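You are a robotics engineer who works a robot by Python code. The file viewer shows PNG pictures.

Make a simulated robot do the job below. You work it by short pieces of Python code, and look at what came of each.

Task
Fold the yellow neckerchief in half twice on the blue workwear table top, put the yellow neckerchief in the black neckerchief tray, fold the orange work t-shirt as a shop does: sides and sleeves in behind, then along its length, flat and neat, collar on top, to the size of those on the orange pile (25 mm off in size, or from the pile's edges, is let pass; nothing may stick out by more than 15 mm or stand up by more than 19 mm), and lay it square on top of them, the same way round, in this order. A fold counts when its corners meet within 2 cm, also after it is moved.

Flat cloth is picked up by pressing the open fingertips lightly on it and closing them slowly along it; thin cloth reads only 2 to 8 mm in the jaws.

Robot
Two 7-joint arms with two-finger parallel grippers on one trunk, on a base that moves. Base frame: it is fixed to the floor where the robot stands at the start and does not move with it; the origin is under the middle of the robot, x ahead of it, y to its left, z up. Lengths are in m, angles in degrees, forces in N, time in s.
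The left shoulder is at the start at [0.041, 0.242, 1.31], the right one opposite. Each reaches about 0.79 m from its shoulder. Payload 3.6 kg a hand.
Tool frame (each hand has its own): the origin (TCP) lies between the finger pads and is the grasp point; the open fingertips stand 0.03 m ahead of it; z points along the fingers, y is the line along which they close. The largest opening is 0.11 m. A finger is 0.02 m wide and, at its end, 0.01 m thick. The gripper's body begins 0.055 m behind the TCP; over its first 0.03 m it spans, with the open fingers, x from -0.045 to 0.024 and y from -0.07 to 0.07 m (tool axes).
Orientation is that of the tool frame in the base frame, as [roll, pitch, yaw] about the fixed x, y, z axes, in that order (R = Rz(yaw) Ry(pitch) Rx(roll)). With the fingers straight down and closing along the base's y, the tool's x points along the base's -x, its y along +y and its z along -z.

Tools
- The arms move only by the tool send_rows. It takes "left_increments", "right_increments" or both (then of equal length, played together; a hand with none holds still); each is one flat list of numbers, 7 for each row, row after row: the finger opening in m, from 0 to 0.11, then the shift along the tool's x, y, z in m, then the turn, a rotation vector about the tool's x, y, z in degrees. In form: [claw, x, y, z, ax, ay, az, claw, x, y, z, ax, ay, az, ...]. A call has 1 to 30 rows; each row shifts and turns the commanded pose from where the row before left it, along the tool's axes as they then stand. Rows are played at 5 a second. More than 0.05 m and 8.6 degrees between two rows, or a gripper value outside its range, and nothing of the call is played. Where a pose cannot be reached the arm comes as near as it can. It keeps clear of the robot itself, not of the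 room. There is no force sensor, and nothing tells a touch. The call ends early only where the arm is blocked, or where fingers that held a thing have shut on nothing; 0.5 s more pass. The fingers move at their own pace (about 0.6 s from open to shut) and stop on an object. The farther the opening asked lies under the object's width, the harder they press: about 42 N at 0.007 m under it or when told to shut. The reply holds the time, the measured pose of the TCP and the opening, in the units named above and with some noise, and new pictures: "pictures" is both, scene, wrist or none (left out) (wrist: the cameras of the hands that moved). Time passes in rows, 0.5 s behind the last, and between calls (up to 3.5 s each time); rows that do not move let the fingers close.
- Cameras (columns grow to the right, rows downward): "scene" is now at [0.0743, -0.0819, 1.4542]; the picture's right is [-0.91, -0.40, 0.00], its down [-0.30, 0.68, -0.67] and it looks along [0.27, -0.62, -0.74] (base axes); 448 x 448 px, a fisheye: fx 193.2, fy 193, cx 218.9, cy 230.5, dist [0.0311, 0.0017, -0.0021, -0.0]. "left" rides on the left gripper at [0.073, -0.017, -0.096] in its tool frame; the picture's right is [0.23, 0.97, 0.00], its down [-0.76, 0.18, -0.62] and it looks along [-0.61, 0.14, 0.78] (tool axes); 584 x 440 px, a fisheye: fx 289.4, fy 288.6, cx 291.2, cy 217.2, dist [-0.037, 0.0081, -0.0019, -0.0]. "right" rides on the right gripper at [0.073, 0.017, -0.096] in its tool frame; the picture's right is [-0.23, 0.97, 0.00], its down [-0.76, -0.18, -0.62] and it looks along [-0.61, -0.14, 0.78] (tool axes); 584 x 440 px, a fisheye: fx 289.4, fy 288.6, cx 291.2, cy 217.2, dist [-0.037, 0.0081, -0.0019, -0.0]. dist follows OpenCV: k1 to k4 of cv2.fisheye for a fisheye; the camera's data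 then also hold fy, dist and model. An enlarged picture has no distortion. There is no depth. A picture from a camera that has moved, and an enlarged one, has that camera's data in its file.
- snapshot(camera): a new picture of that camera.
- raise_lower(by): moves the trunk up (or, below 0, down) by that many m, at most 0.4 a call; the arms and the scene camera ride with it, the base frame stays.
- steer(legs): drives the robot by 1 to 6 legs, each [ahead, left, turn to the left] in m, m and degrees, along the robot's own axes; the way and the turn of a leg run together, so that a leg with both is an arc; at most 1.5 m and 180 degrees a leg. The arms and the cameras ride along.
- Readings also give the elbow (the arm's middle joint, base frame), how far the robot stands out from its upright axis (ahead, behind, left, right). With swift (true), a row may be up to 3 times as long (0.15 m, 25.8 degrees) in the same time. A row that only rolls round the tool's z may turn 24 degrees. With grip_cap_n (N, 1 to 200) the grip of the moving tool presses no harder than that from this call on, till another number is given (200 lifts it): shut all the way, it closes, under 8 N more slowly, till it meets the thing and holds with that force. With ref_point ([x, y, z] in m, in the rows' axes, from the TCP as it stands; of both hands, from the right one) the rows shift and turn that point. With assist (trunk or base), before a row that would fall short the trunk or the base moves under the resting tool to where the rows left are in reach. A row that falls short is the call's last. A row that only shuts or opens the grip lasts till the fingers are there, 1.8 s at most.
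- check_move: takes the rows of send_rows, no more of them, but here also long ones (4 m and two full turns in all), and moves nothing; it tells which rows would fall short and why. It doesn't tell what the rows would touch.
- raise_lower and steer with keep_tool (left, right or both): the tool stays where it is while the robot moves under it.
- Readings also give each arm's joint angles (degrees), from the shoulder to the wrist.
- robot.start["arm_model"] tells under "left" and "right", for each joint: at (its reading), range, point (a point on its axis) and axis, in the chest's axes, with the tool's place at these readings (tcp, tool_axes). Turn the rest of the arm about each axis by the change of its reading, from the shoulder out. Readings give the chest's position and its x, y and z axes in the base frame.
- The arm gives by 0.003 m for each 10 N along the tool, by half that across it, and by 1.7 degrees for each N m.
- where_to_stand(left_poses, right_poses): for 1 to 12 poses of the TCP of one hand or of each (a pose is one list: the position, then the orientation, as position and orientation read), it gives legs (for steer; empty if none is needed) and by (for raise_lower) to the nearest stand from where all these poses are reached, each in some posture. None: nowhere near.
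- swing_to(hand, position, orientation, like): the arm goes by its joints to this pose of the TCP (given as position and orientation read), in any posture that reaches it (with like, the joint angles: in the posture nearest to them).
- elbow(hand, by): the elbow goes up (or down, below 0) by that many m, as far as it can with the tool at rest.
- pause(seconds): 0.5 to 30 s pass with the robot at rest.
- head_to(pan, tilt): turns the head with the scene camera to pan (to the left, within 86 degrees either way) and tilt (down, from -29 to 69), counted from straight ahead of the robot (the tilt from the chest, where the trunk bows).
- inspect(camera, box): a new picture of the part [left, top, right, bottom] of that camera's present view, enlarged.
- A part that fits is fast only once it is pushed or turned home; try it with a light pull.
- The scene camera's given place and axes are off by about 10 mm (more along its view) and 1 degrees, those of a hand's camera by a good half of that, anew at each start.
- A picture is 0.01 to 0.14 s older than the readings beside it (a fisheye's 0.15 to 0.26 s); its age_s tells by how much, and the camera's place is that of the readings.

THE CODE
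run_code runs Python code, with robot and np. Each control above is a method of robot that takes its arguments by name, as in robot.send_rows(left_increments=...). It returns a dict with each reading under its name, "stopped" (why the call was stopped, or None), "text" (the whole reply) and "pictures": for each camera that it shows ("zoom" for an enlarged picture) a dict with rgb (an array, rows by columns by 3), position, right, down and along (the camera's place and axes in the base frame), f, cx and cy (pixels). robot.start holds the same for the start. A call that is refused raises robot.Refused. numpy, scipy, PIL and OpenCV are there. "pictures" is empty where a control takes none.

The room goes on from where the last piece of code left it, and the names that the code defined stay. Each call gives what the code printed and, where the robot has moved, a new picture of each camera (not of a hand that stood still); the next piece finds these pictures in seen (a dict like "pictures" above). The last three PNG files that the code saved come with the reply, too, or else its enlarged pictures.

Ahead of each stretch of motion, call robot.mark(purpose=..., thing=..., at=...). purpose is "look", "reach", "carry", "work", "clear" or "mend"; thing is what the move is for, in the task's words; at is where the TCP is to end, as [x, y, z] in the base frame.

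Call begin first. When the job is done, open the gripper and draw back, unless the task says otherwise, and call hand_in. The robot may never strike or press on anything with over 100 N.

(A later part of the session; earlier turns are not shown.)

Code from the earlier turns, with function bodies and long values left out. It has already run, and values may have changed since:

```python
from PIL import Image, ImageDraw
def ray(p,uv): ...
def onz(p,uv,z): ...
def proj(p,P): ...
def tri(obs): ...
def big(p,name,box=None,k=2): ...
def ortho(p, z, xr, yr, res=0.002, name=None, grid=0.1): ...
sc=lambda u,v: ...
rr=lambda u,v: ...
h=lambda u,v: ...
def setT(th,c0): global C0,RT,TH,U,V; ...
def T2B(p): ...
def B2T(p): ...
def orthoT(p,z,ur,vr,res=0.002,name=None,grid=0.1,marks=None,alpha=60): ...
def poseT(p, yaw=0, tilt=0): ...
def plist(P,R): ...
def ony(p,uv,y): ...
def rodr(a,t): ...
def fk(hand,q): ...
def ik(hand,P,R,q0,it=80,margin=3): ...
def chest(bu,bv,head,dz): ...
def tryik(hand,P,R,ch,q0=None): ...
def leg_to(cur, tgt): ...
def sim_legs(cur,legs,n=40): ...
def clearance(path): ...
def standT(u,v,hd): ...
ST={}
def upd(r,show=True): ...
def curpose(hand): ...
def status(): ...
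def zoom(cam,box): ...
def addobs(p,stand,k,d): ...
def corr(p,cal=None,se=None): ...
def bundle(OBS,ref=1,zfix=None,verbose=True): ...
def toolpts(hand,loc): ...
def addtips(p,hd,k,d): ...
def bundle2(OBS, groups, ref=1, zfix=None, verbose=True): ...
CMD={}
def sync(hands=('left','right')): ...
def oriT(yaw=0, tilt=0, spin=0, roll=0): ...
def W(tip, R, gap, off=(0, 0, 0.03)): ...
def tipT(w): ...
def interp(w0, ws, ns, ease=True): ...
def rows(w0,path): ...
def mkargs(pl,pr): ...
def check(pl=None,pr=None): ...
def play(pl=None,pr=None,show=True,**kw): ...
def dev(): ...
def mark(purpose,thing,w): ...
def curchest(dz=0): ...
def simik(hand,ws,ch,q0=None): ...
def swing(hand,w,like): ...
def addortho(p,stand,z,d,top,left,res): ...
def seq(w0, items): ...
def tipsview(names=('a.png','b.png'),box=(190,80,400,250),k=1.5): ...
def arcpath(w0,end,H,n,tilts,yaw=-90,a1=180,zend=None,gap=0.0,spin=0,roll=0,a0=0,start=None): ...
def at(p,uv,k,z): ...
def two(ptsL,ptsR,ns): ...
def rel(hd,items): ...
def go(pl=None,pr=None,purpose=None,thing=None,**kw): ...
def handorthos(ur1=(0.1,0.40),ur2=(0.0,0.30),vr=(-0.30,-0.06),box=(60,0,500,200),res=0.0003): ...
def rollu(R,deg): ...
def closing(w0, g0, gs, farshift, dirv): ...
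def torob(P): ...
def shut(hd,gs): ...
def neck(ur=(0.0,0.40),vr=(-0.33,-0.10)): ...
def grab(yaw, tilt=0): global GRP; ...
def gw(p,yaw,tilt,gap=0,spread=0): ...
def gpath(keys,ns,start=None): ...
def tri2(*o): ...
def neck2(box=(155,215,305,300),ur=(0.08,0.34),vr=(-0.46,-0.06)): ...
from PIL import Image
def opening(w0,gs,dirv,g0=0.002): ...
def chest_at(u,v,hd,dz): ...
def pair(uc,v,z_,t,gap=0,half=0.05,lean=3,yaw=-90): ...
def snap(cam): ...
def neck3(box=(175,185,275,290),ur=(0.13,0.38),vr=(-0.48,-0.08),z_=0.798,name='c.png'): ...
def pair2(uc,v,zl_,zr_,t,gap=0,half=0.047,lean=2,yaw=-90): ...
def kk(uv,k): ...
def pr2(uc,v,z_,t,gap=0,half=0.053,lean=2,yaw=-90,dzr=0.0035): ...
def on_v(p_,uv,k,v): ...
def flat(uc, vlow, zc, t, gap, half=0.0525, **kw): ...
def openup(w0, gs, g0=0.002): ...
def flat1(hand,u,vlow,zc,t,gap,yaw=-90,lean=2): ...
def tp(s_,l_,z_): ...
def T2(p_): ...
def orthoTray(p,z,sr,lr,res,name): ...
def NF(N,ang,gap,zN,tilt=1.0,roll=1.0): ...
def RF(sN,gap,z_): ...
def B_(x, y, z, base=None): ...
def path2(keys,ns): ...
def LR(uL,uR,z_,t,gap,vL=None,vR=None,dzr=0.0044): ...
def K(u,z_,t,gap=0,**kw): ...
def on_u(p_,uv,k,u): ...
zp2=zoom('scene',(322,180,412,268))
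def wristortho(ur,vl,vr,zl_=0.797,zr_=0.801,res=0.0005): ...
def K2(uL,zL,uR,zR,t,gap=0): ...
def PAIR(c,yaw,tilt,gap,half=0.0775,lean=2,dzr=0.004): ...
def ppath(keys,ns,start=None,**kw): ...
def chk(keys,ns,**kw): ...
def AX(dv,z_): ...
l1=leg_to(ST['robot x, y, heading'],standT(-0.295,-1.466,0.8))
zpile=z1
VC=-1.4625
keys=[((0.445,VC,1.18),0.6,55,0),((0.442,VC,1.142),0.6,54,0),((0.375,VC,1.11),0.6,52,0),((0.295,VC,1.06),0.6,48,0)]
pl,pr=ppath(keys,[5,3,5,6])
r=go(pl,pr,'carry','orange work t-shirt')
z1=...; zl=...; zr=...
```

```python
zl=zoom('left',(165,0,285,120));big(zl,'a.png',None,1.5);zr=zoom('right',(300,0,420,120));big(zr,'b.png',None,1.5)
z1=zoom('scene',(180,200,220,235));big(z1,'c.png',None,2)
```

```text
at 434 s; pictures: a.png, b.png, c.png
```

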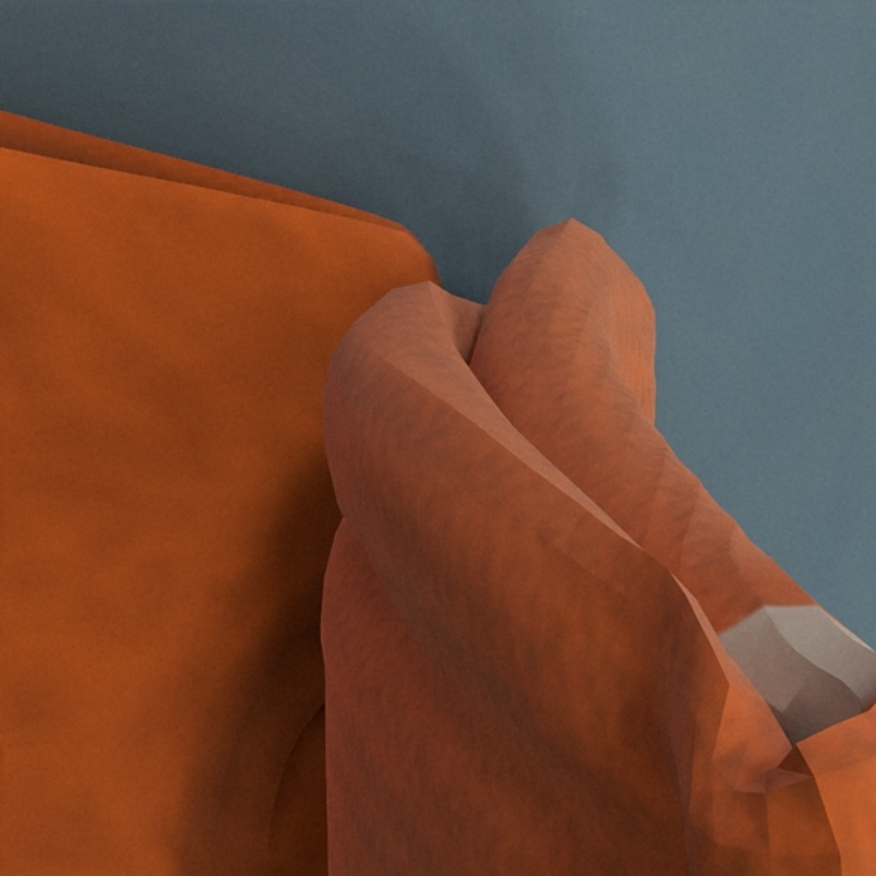

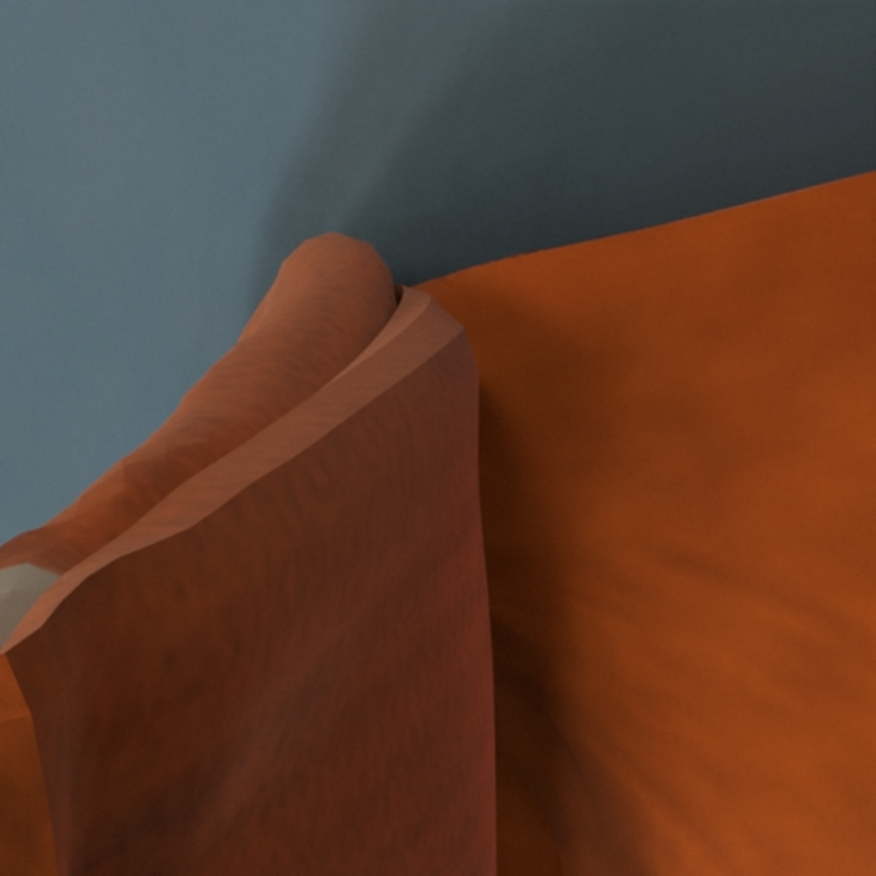

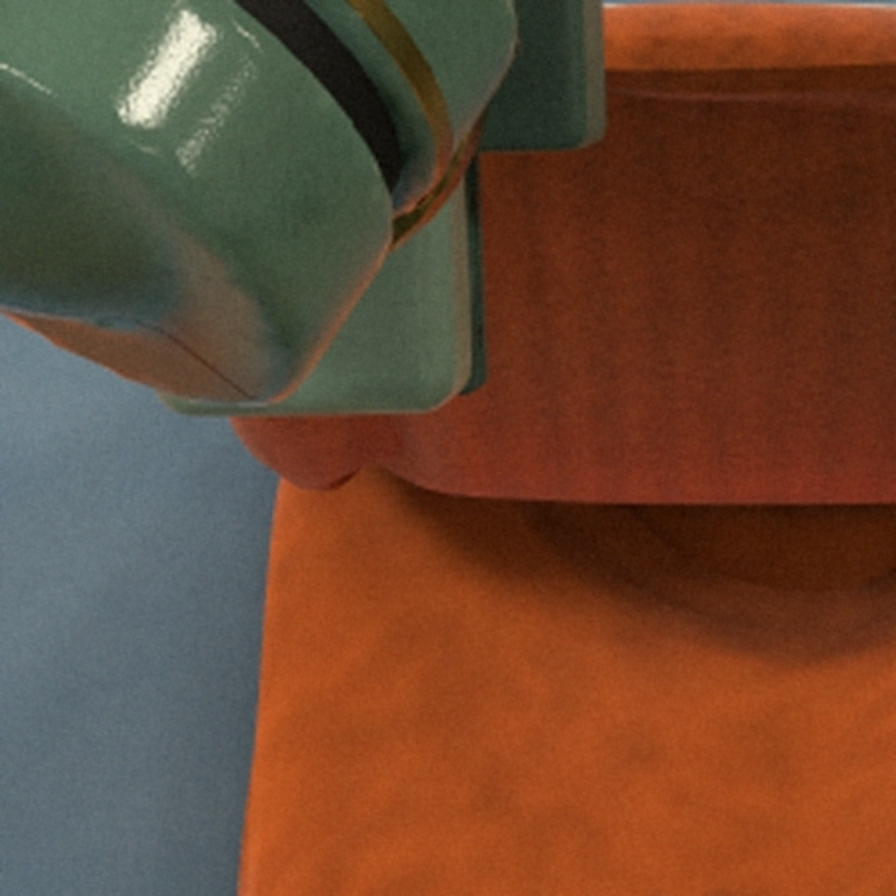

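```python
keys=[((0.215,VC,0.985),0.7,45,0),((0.155,VC,0.902),0.8,42,0),((0.126,VC,0.869),0.9,40,0),((0.100,VC,0.856),1.0,38,0)]
pl,pr=ppath(keys,[7,7,4,5])
r=go(pl,pr,'carry','orange work t-shirt')
if r:
    zl=zoom('left',(170,0,500,290));big(zl,'a.png',None,1.5);zr=zoom('right',(70,0,400,290));big(zr,'b.png',None,1.5)
    z1=zoom('scene',(160,185,285,310));big(z1,'c.png',None,2)
```

```text
NOTE ["left joints allow a turn about the tool's z of: [240.0, -210.0]", "right joints allow a turn about the tool's z of: [90.0, -240.0]"]
t 438.9 base T [-0.2948 -1.4673] 0.8 chest z 1.3707
left tcp [ 0.0797 -1.3842  0.8798] tip [ 0.0982 -1.3849  0.8562] z [ 0.62 -0.02 -0.79] y [0.79 0.02 0.62] gap 0.0064 q [  61   18 -124   98   31  -83   54] elb [-0.02 -1.15  1.2 ]
right tcp [ 0.0828 -1.5409  0.8843] tip [ 0.1012 -1.5396  0.8607] z [ 0.61  0.04 -0.79] y [-0.79 -0.01 -0.62] gap 0.0062 q [  9  18 -54  99   6 -78  -7] elb [-0.21 -1.78  1.07]
 dev left [-0.4  0.1  0.2] [-0.  -0.1  0.1]
 dev right [-0.2  0.4  0.7] [-0.1  0.  -0.1]
at 439 s; pictures: scene, right, left, a.png, b.png, c.png
```

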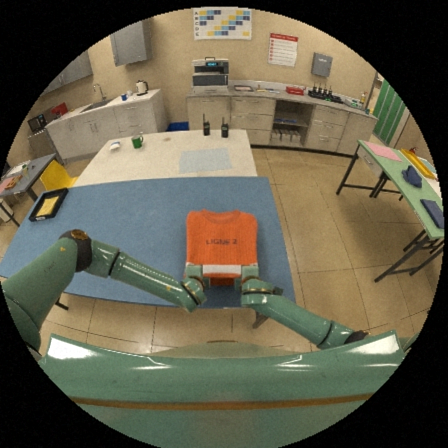

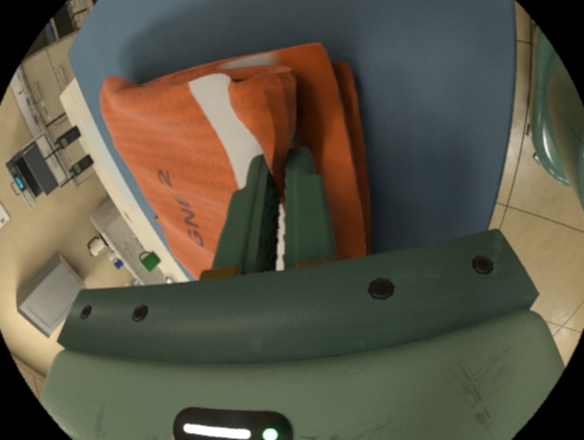

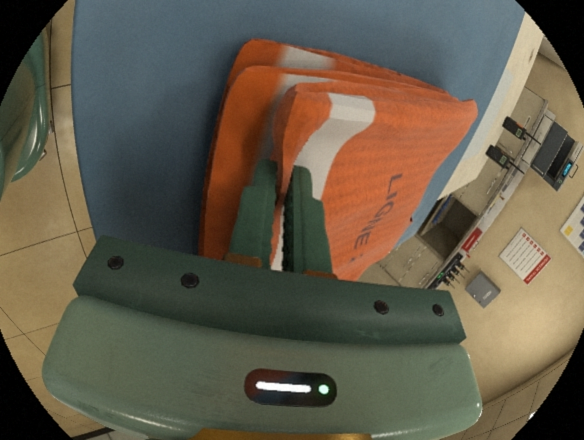

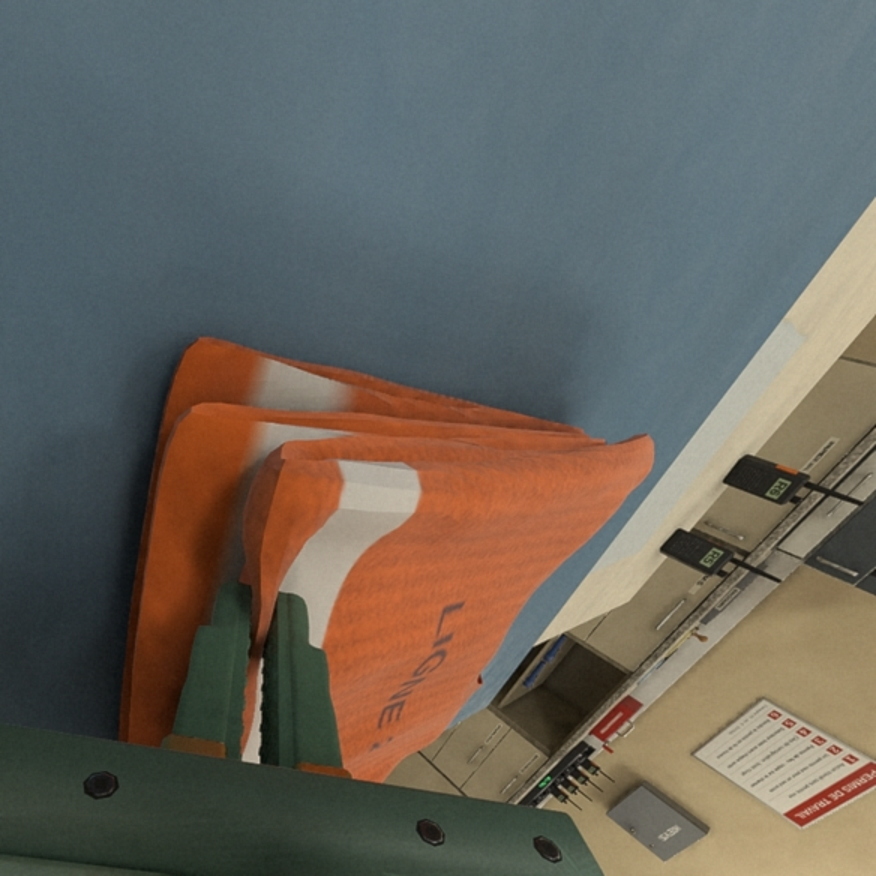

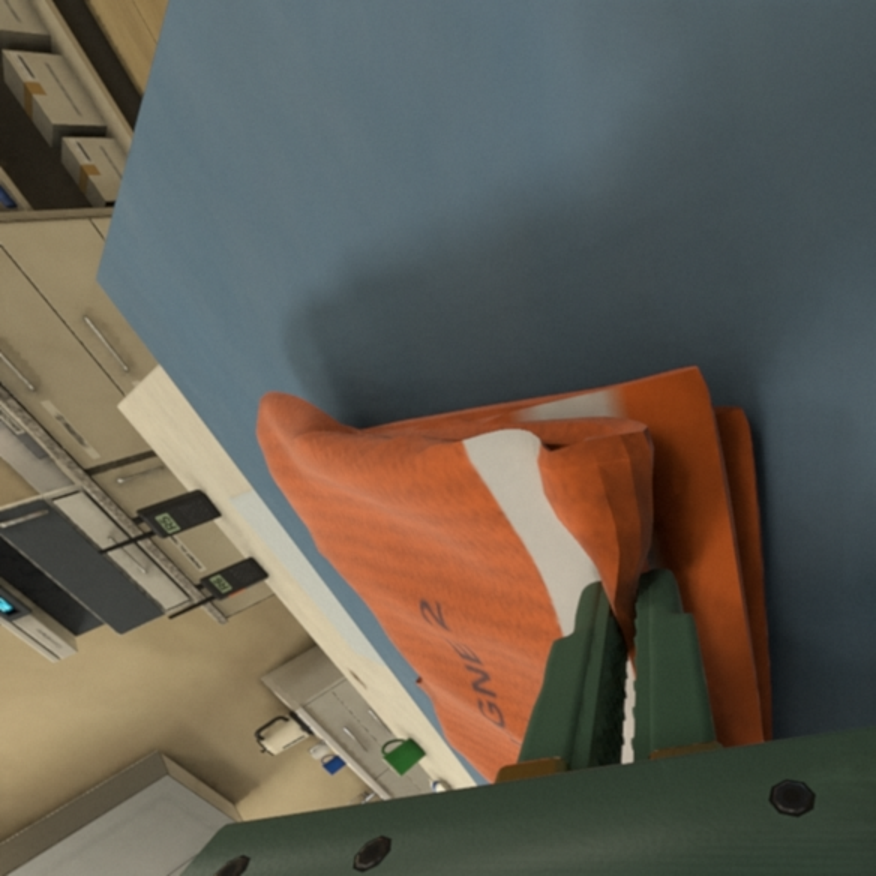

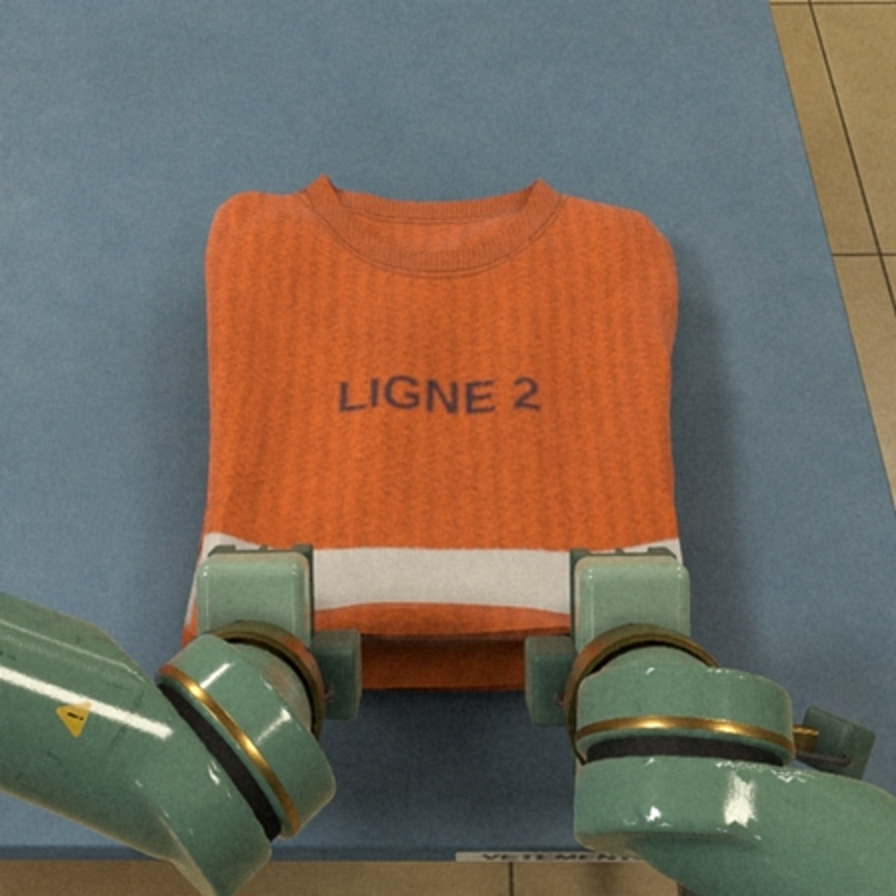

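```python
zs=zoom('scene',(178,198,266,262));big(zs,'c.png',None,2)
zl=zoom('left',(370,70,500,250));big(zl,'a.png',None,1.5);zr=zoom('right',(70,55,210,255));big(zr,'b.png',None,1.5)
```

```text
at 439 s; pictures: c.png, a.png, b.png
```

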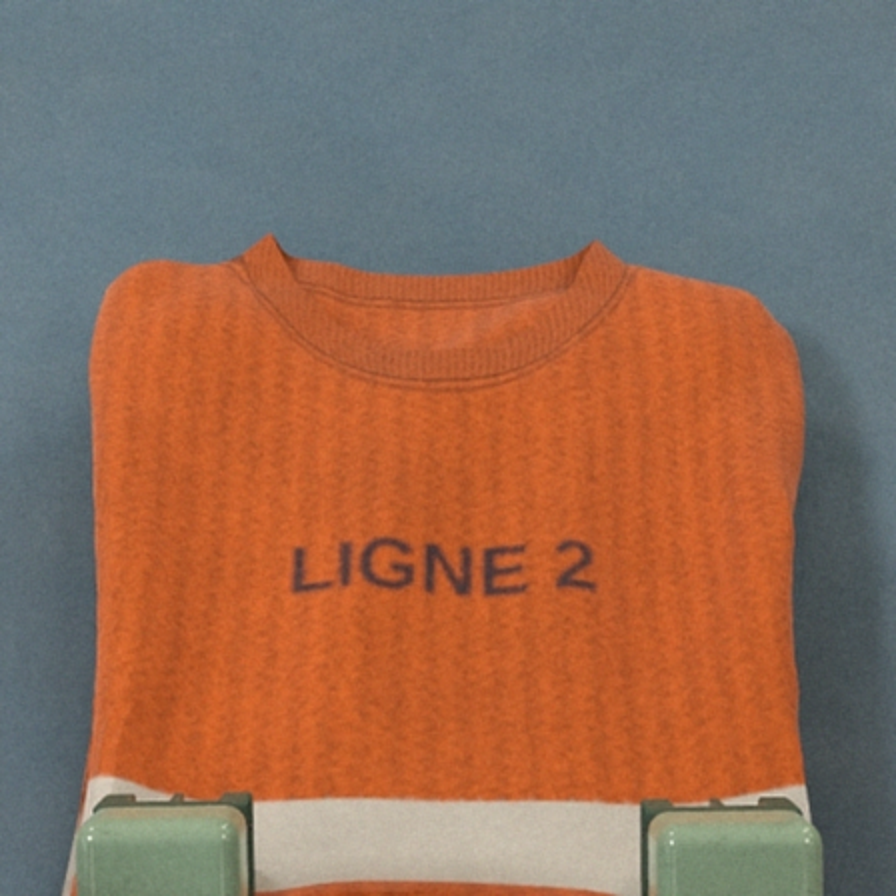

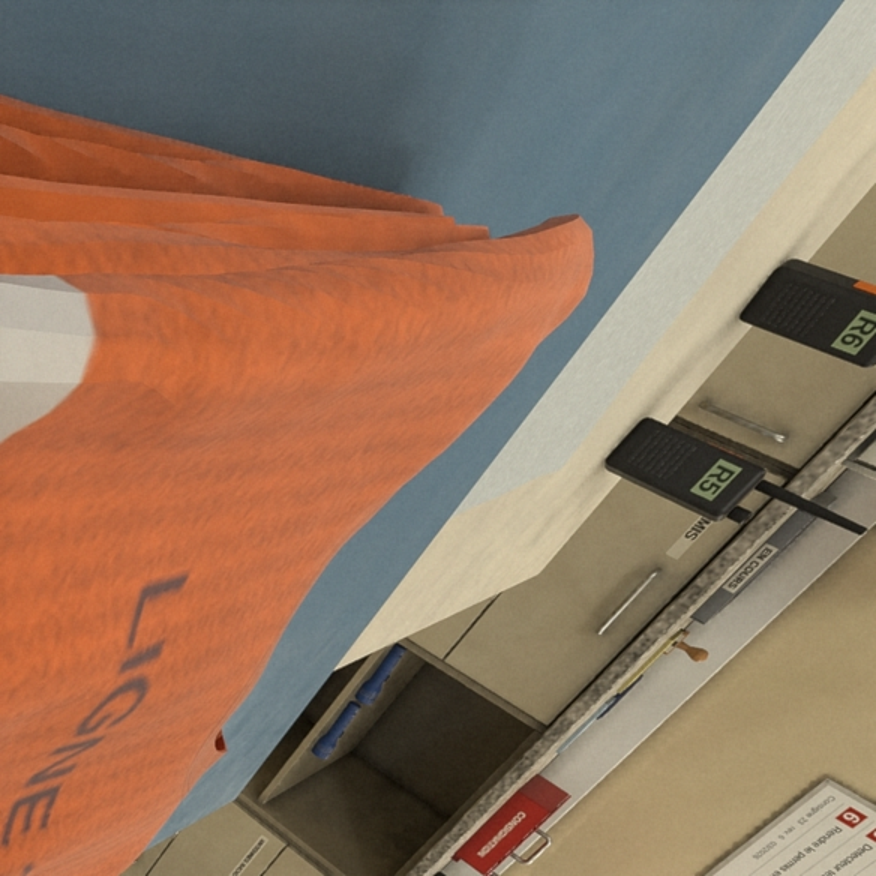

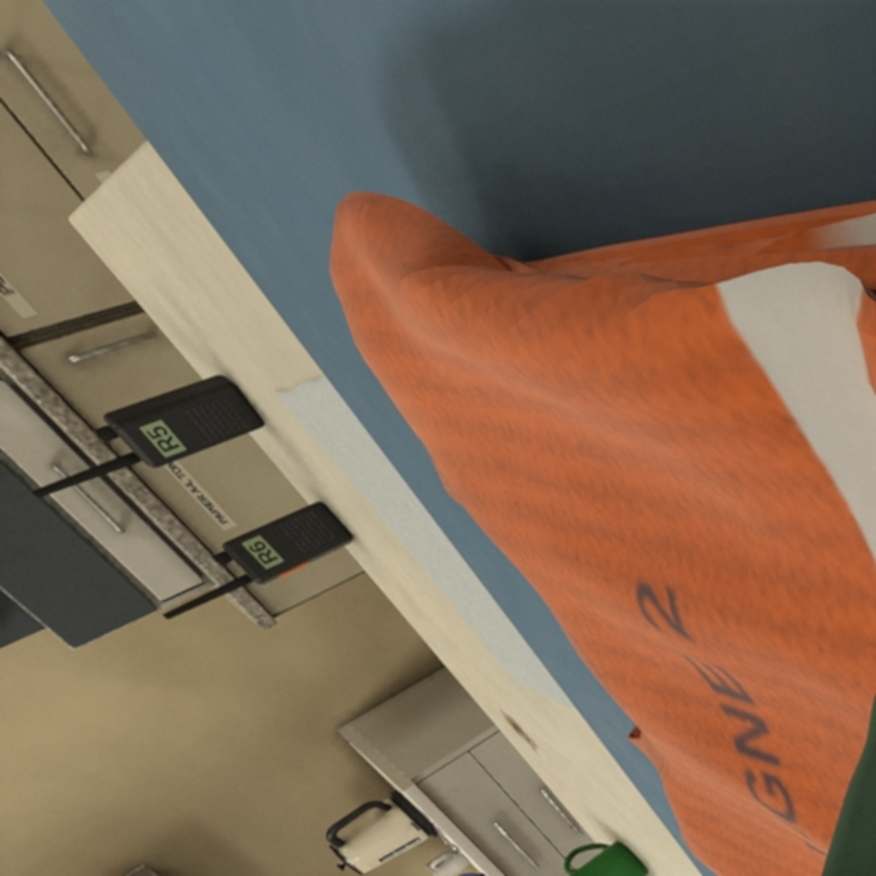

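```python
for nm,o in [('L top',((zs,(298,548),2),(zl,(184,579),1.5))),('L foot',((zs,(295,590),2),(zl,(145,588),1.5))),('I top',((zs,(344,543),2),(zl,(162,650),1.5))),('N top',((zs,(429,552),2),(zl,(78,760),1.5))),
             ('2 foot right',((zs,(596,587),2),(zr,(672,585),1.5))),('2 foot left',((zs,(557,583),2),(zr,(690,640),1.5))),
             ('left neck',((zs,(273,235),2),(zr,(630,736),1.5))),('right neck',((zs,(597,240),2),(zl,(226,750),1.5))),
             ('left shoulder',((zs,(112,285),2),(zl,(580,216),1.5))),('right shoulder',((zs,(790,335),2),(zr,(352,193),1.5))),
             ('stripe far right',((zs,(802,784),2),(zr,(718,285),1.5))),('stripe far left',((zs,(97,776),2),(zl,(88,295),1.5)))]:
    print(nm,tri2(*o))
def pile_outline():
    pts=[(243,312),(320,297),(345,280),(450,292),(555,274),(585,290),(648,297),(664,340),(678,500),(700,640),(717,752),(450,772),(215,760),(222,650),(232,480)]
    zz=[0.829,0.825,0.818,0.818,0.818,0.825,0.829,0.829,0.829,0.829,0.827,0.826,0.827,0.829,0.829]
    return np.array([at(zpile,p_,2,z_) for p_,z_ in zip(pts,zz)])
PO=pile_outline();print(PO.round(3))
def overlay(p,z_,name='c.png'):
    ur,vr,res=(0.03,0.49),(-1.66,-1.26),0.0005
    orthoT([corr(p)],z_,ur,vr,res,name,grid=0.02,alpha=30)
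    I=Image.open(name);d=ImageDraw.Draw(I);xy=[((vr[1]-q[1])/res,(ur[1]-q[0])/res) for q in PO];d.line(xy+xy[:1],fill=(0,255,0),width=1);I.save(name)
overlay(z1,0.855);Image.new('RGB',(8,8)).save('a.png');Image.new('RGB',(8,8)).save('b.png')
```

```text
L top (array([ 0.2523, -1.4059,  0.8567]), array([0.0026, 0.0026]))
L foot (array([ 0.2323, -1.4053,  0.8568]), array([0.0022, 0.0022]))
I top (array([ 0.2507, -1.4247,  0.8624]), array([0.0027, 0.0027]))
N top (array([ 0.2426, -1.4605,  0.8636]), array([0.0058, 0.0058]))
2 foot right (array([ 0.2287, -1.5208,  0.8661]), array([0.0017, 0.0017]))
2 foot left (array([ 0.2281, -1.5055,  0.8698]), array([0.0016, 0.0016]))
left neck (array([ 0.4298, -1.3822,  0.8537]), array([0.0015, 0.0015]))
right neck (array([ 0.431 , -1.5356,  0.847 ]), array([0.0037, 0.0037]))
left shoulder (array([ 0.4097, -1.311 ,  0.8423]), array([0.0014, 0.0014]))
right shoulder (array([ 0.3871, -1.6172,  0.8343]), array([0.0019, 0.0019]))
stripe far right (array([ 0.1436, -1.5915,  0.8667]), array([0.0017, 0.0017]))
stripe far left (array([ 0.1497, -1.3353,  0.8585]), array([0.001, 0.001]))
[[ 0.393 -1.316  0.829]
 [ 0.41  -1.367  0.825]
 [ 0.433 -1.382  0.818]
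 [ 0.422 -1.456  0.818]
 [ 0.439 -1.529  0.818]
 [ 0.417 -1.549  0.825]
 [ 0.407 -1.59   0.829]
 [ 0.37  -1.598  0.829]
 [ 0.244 -1.595  0.829]
 [ 0.151 -1.598  0.829]
 [ 0.087 -1.6    0.827]
 [ 0.075 -1.458  0.826]
 [ 0.08  -1.333  0.827]
 [ 0.143 -1.33   0.829]
 [ 0.257 -1.323  0.829]]
at 439 s; pictures: c.png, a.png, b.png
```

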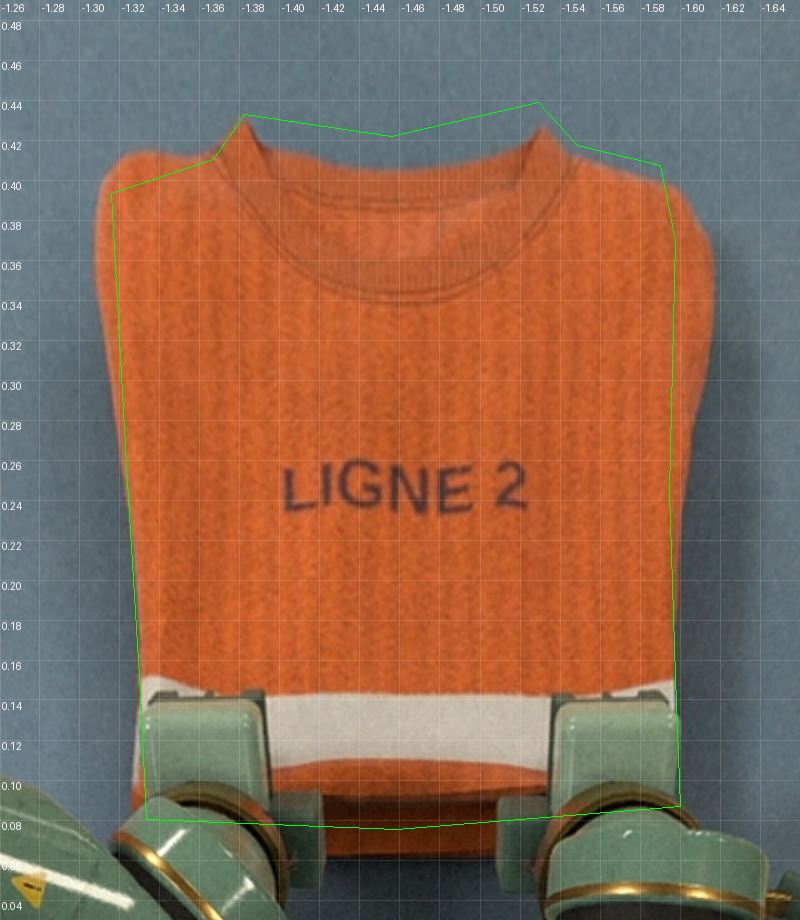

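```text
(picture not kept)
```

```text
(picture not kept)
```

```python
TT=58
c0=(0.099,VC,0.852)
pl,pr=ppath([(c0,1.0,TT,0)],[5])
wl=pl[-1]
yv=np.array([-np.sin(np.radians(1.0)),np.cos(np.radians(1.0)),0])
def regrip(w,shift,g0=0.0065,g1=0.024,deeper=0.003):
    y_=w[1][:,1];y_=y_*np.sign(y_[2]);z_=w[1][:,2];S=RT@(yv*shift)
    up=lambda g_,f=0.7: y_*(g_-g0)/2*f
    o=[(w[0]+up(0.015),w[1],0.015),(w[0]+up(g1),w[1],g1)]
    o+=[(w[0]+up(g1)+S*f+z_*deeper*f,w[1],g1) for f in (0.15,0.5,0.85,1.0)]
    o+=[(w[0]+up(g_)+S+z_*deeper,w[1],g_) for g_ in (0.018,0.012)]+[(w[0]+S+z_*deeper,w[1],0.0)]*2
    return [list(x) for x in o]
a_=regrip(wl,-0.021)
r=go(pl+a_,pr+[pr[-1]]*len(a_),'mend','orange work t-shirt')
if r: zl,zr=tipsview(box=(170,30,420,280))
```

```text
NOTE ["left joints allow a turn about the tool's z of: [260.0, -180.0]", "right joints allow a turn about the tool's z of: [120.0, -260.0]"]
t 442.5 base T [-0.2947 -1.4673] 0.8 chest z 1.37
left tcp [ 0.0749 -1.4046  0.8672] tip [ 0.1004 -1.4053  0.8514] z [ 0.85 -0.02 -0.53] y [0.53 0.01 0.85] gap 0.0066 q [  50   13 -124   87   13  -98   67] elb [-0.05 -1.18  1.15]
right tcp [ 0.0744 -1.5415  0.872 ] tip [ 0.0998 -1.5399  0.8561] z [ 0.85  0.05 -0.53] y [-0.53 -0.01 -0.85] gap 0.0062 q [  5  19 -61  91 -30 -64  13] elb [-0.23 -1.79  1.07]
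 dev left [-0.2  0.8  1. ] [ 0.2 -0.2 -0.1]
 dev right [-0.6  0.   0.1] [0.  0.1 0. ]
at 443 s; pictures: scene, right, left, a.png, b.png
```

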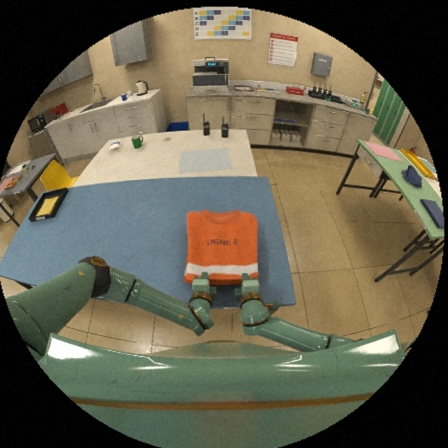

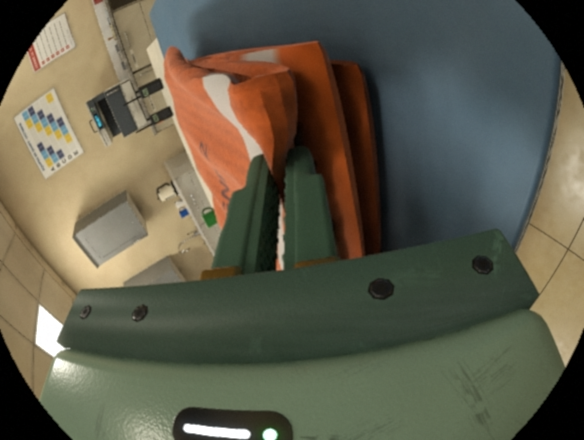

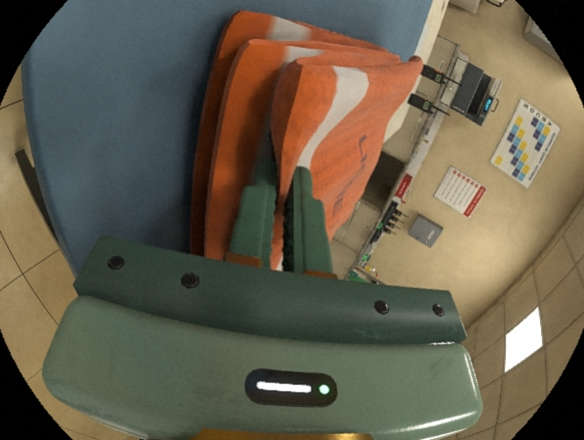

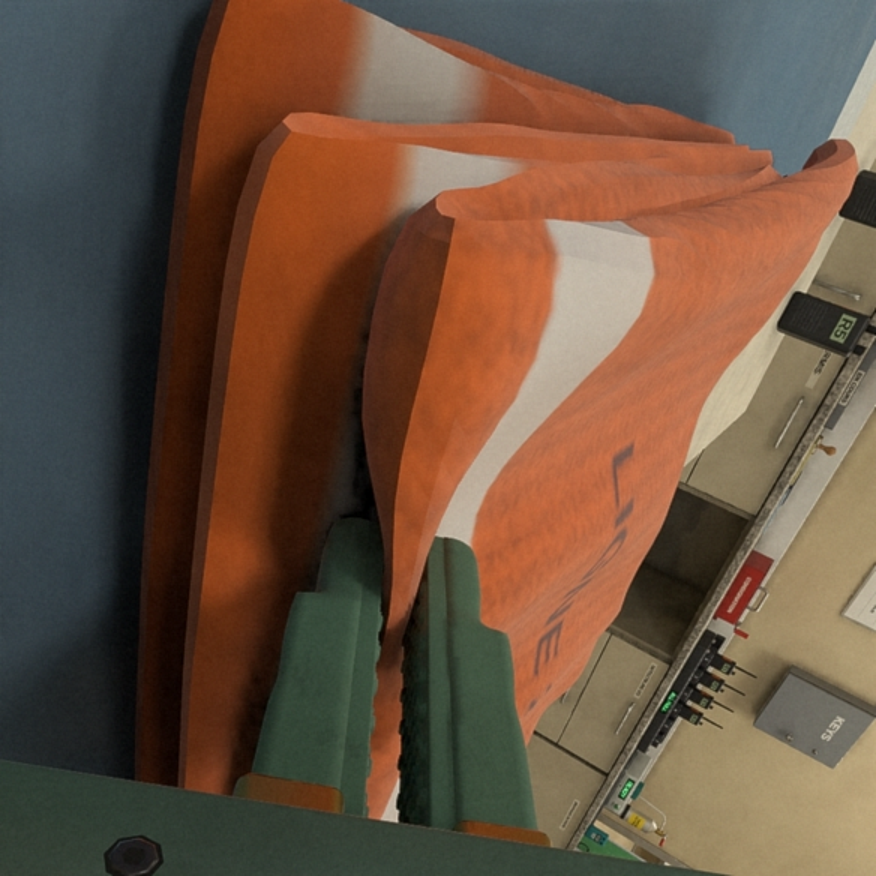

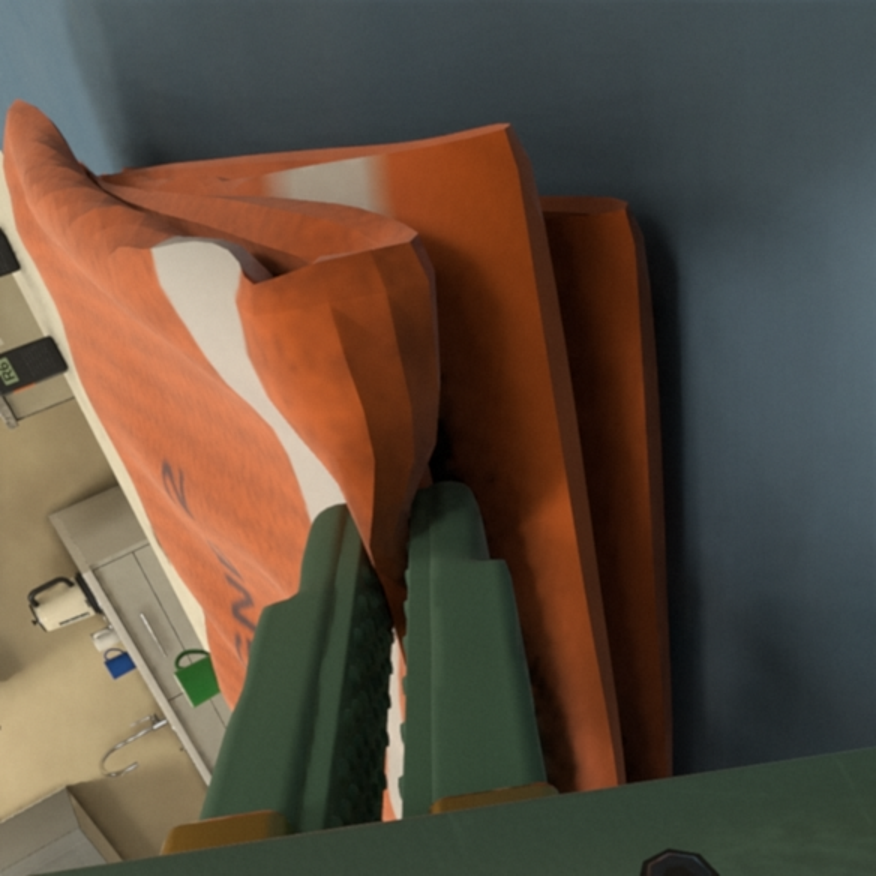

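```python
b_=regrip(CMD['right'],0.026)
r=go(None,b_,'mend','orange work t-shirt')
if r:
    zl,zr=tipsview(box=(150,10,430,280));z1=zoom('scene',(160,185,285,310));big(z1,'c.png',None,2)
```

```text
NOTE ["right joints allow a turn about the tool's z of: [110.0, -260.0]"]
t 448.2 base T [-0.2948 -1.4673] 0.8 chest z 1.37
left tcp [ 0.0746 -1.4046  0.8671] tip [ 0.1001 -1.4052  0.8513] z [ 0.85 -0.02 -0.53] y [0.53 0.01 0.85] gap 0.0066 q [  50   13 -124   87   13  -98   67] elb [-0.05 -1.18  1.15]
right tcp [ 0.0768 -1.5151  0.8714] tip [ 0.1022 -1.5137  0.8555] z [ 0.85  0.05 -0.53] y [-0.53 -0.01 -0.85] gap 0.007 q [  6  14 -62  88 -31 -65  12] elb [-0.22 -1.76  1.06]
 dev left [-0.4  0.8  0.9] [ 0.2 -0.2 -0.1]
 dev right [-0.3  0.2  1.1] [-0.1  0.  -0.1]
at 450 s; pictures: scene, right, a.png, b.png, c.png
```

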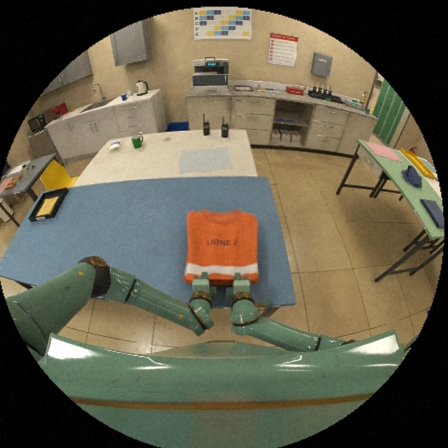

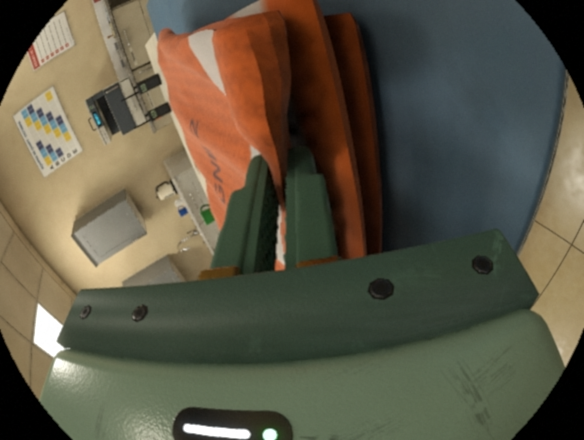

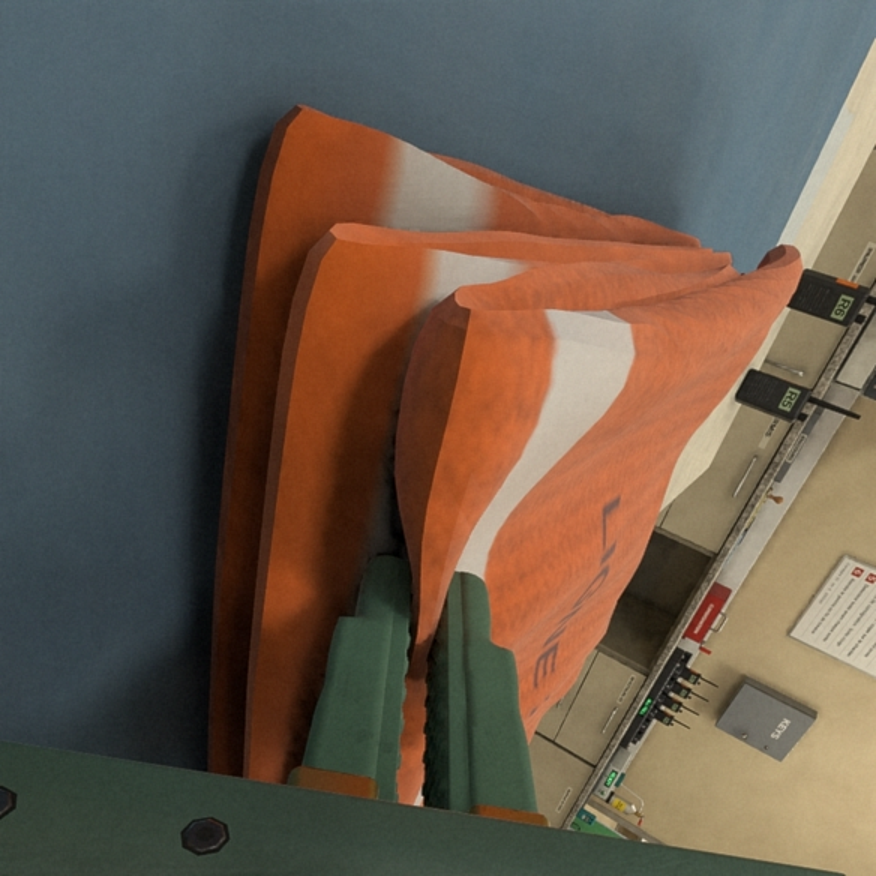

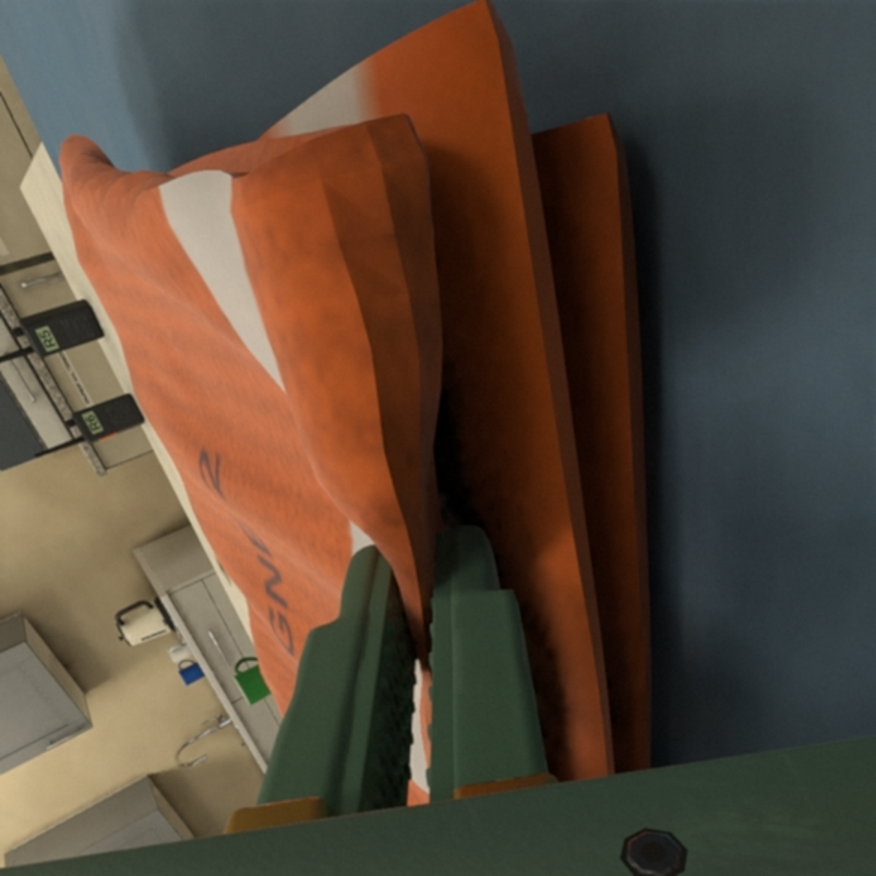

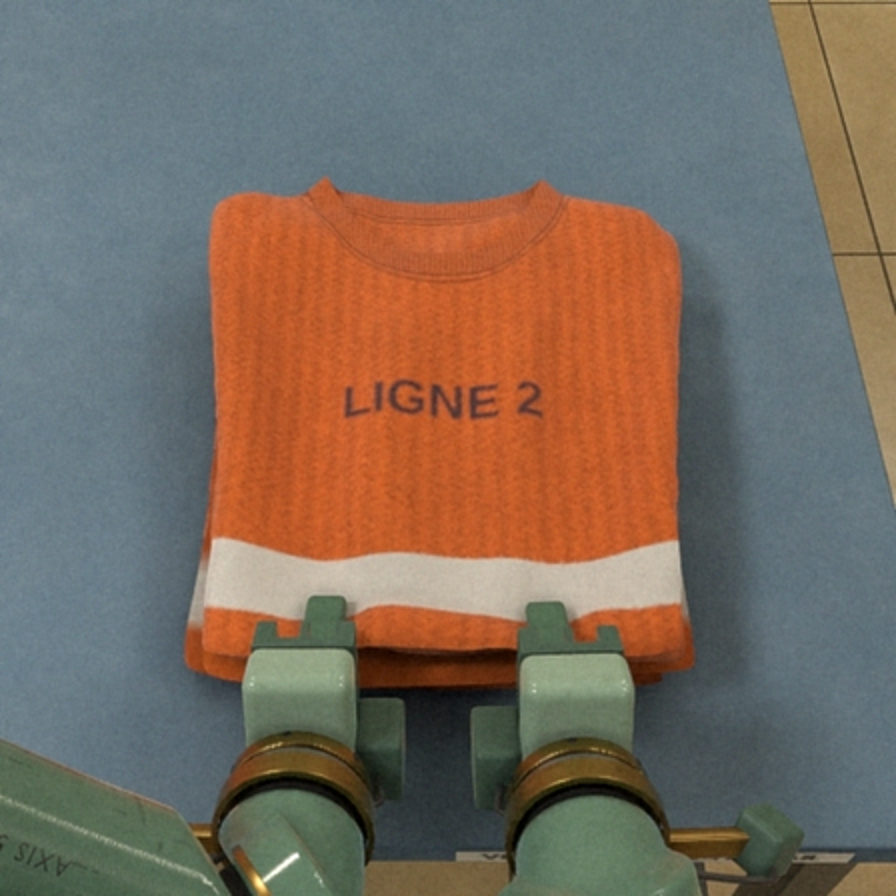

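```python
m_=grab(1.0,58);print(m_);VM=m_[1]
pl,pr=gpath([([0.112,VM,0.875],1.0,57),([0.16,VM,0.93],1.0,55),([0.24,VM,1.01],1.0,53),([0.33,VM,1.10],1.0,51),([0.405,VM,1.175],1.0,50),([0.43,VM,1.21],1.0,50)],[2,4,5,5,5,4])
r=go(pl,pr,'mend','orange work t-shirt')
if r:
    zl=zoom('left',(30,0,330,260));big(zl,'a.png',None,1.5);zr=zoom('right',(230,0,540,270));big(zr,'b.png',None,1.5)
    z1=zoom('scene',(160,120,285,250));big(z1,'c.png',None,2)
```

```text
[ 0.1015 -1.46    0.8524]
NOTE ["left joints allow a turn about the tool's z of: [160.0, -190.0]", "right joints allow a turn about the tool's z of: [230.0, -160.0]"]
t 458.9 base T [-0.2948 -1.4673] 0.8 chest z 1.3701
left tcp [ 0.4051 -1.4052  1.2265] tip [ 0.4281 -1.4058  1.2073] z [ 0.77 -0.02 -0.64] y [0.64 0.01 0.77] gap 0.0064 q [  96    8 -103   57   72  -61   -7] elb [ 0.05 -1.21  1.38]
right tcp [ 0.4078 -1.5145  1.2314] tip [ 0.4307 -1.5131  1.2121] z [ 0.76  0.05 -0.64] y [-0.64 -0.01 -0.77] gap 0.0069 q [ 67  -4 -34  57  31 -84 -34] elb [ 0.03 -1.67  1.26]
 dev left [-0.7  0.3 -0.7] [ 0.1 -0.2 -0.1]
 dev right [-0.5  0.7  0.1] [-0.1  0.  -0. ]
at 460 s; pictures: scene, right, left, a.png, b.png, c.png
```

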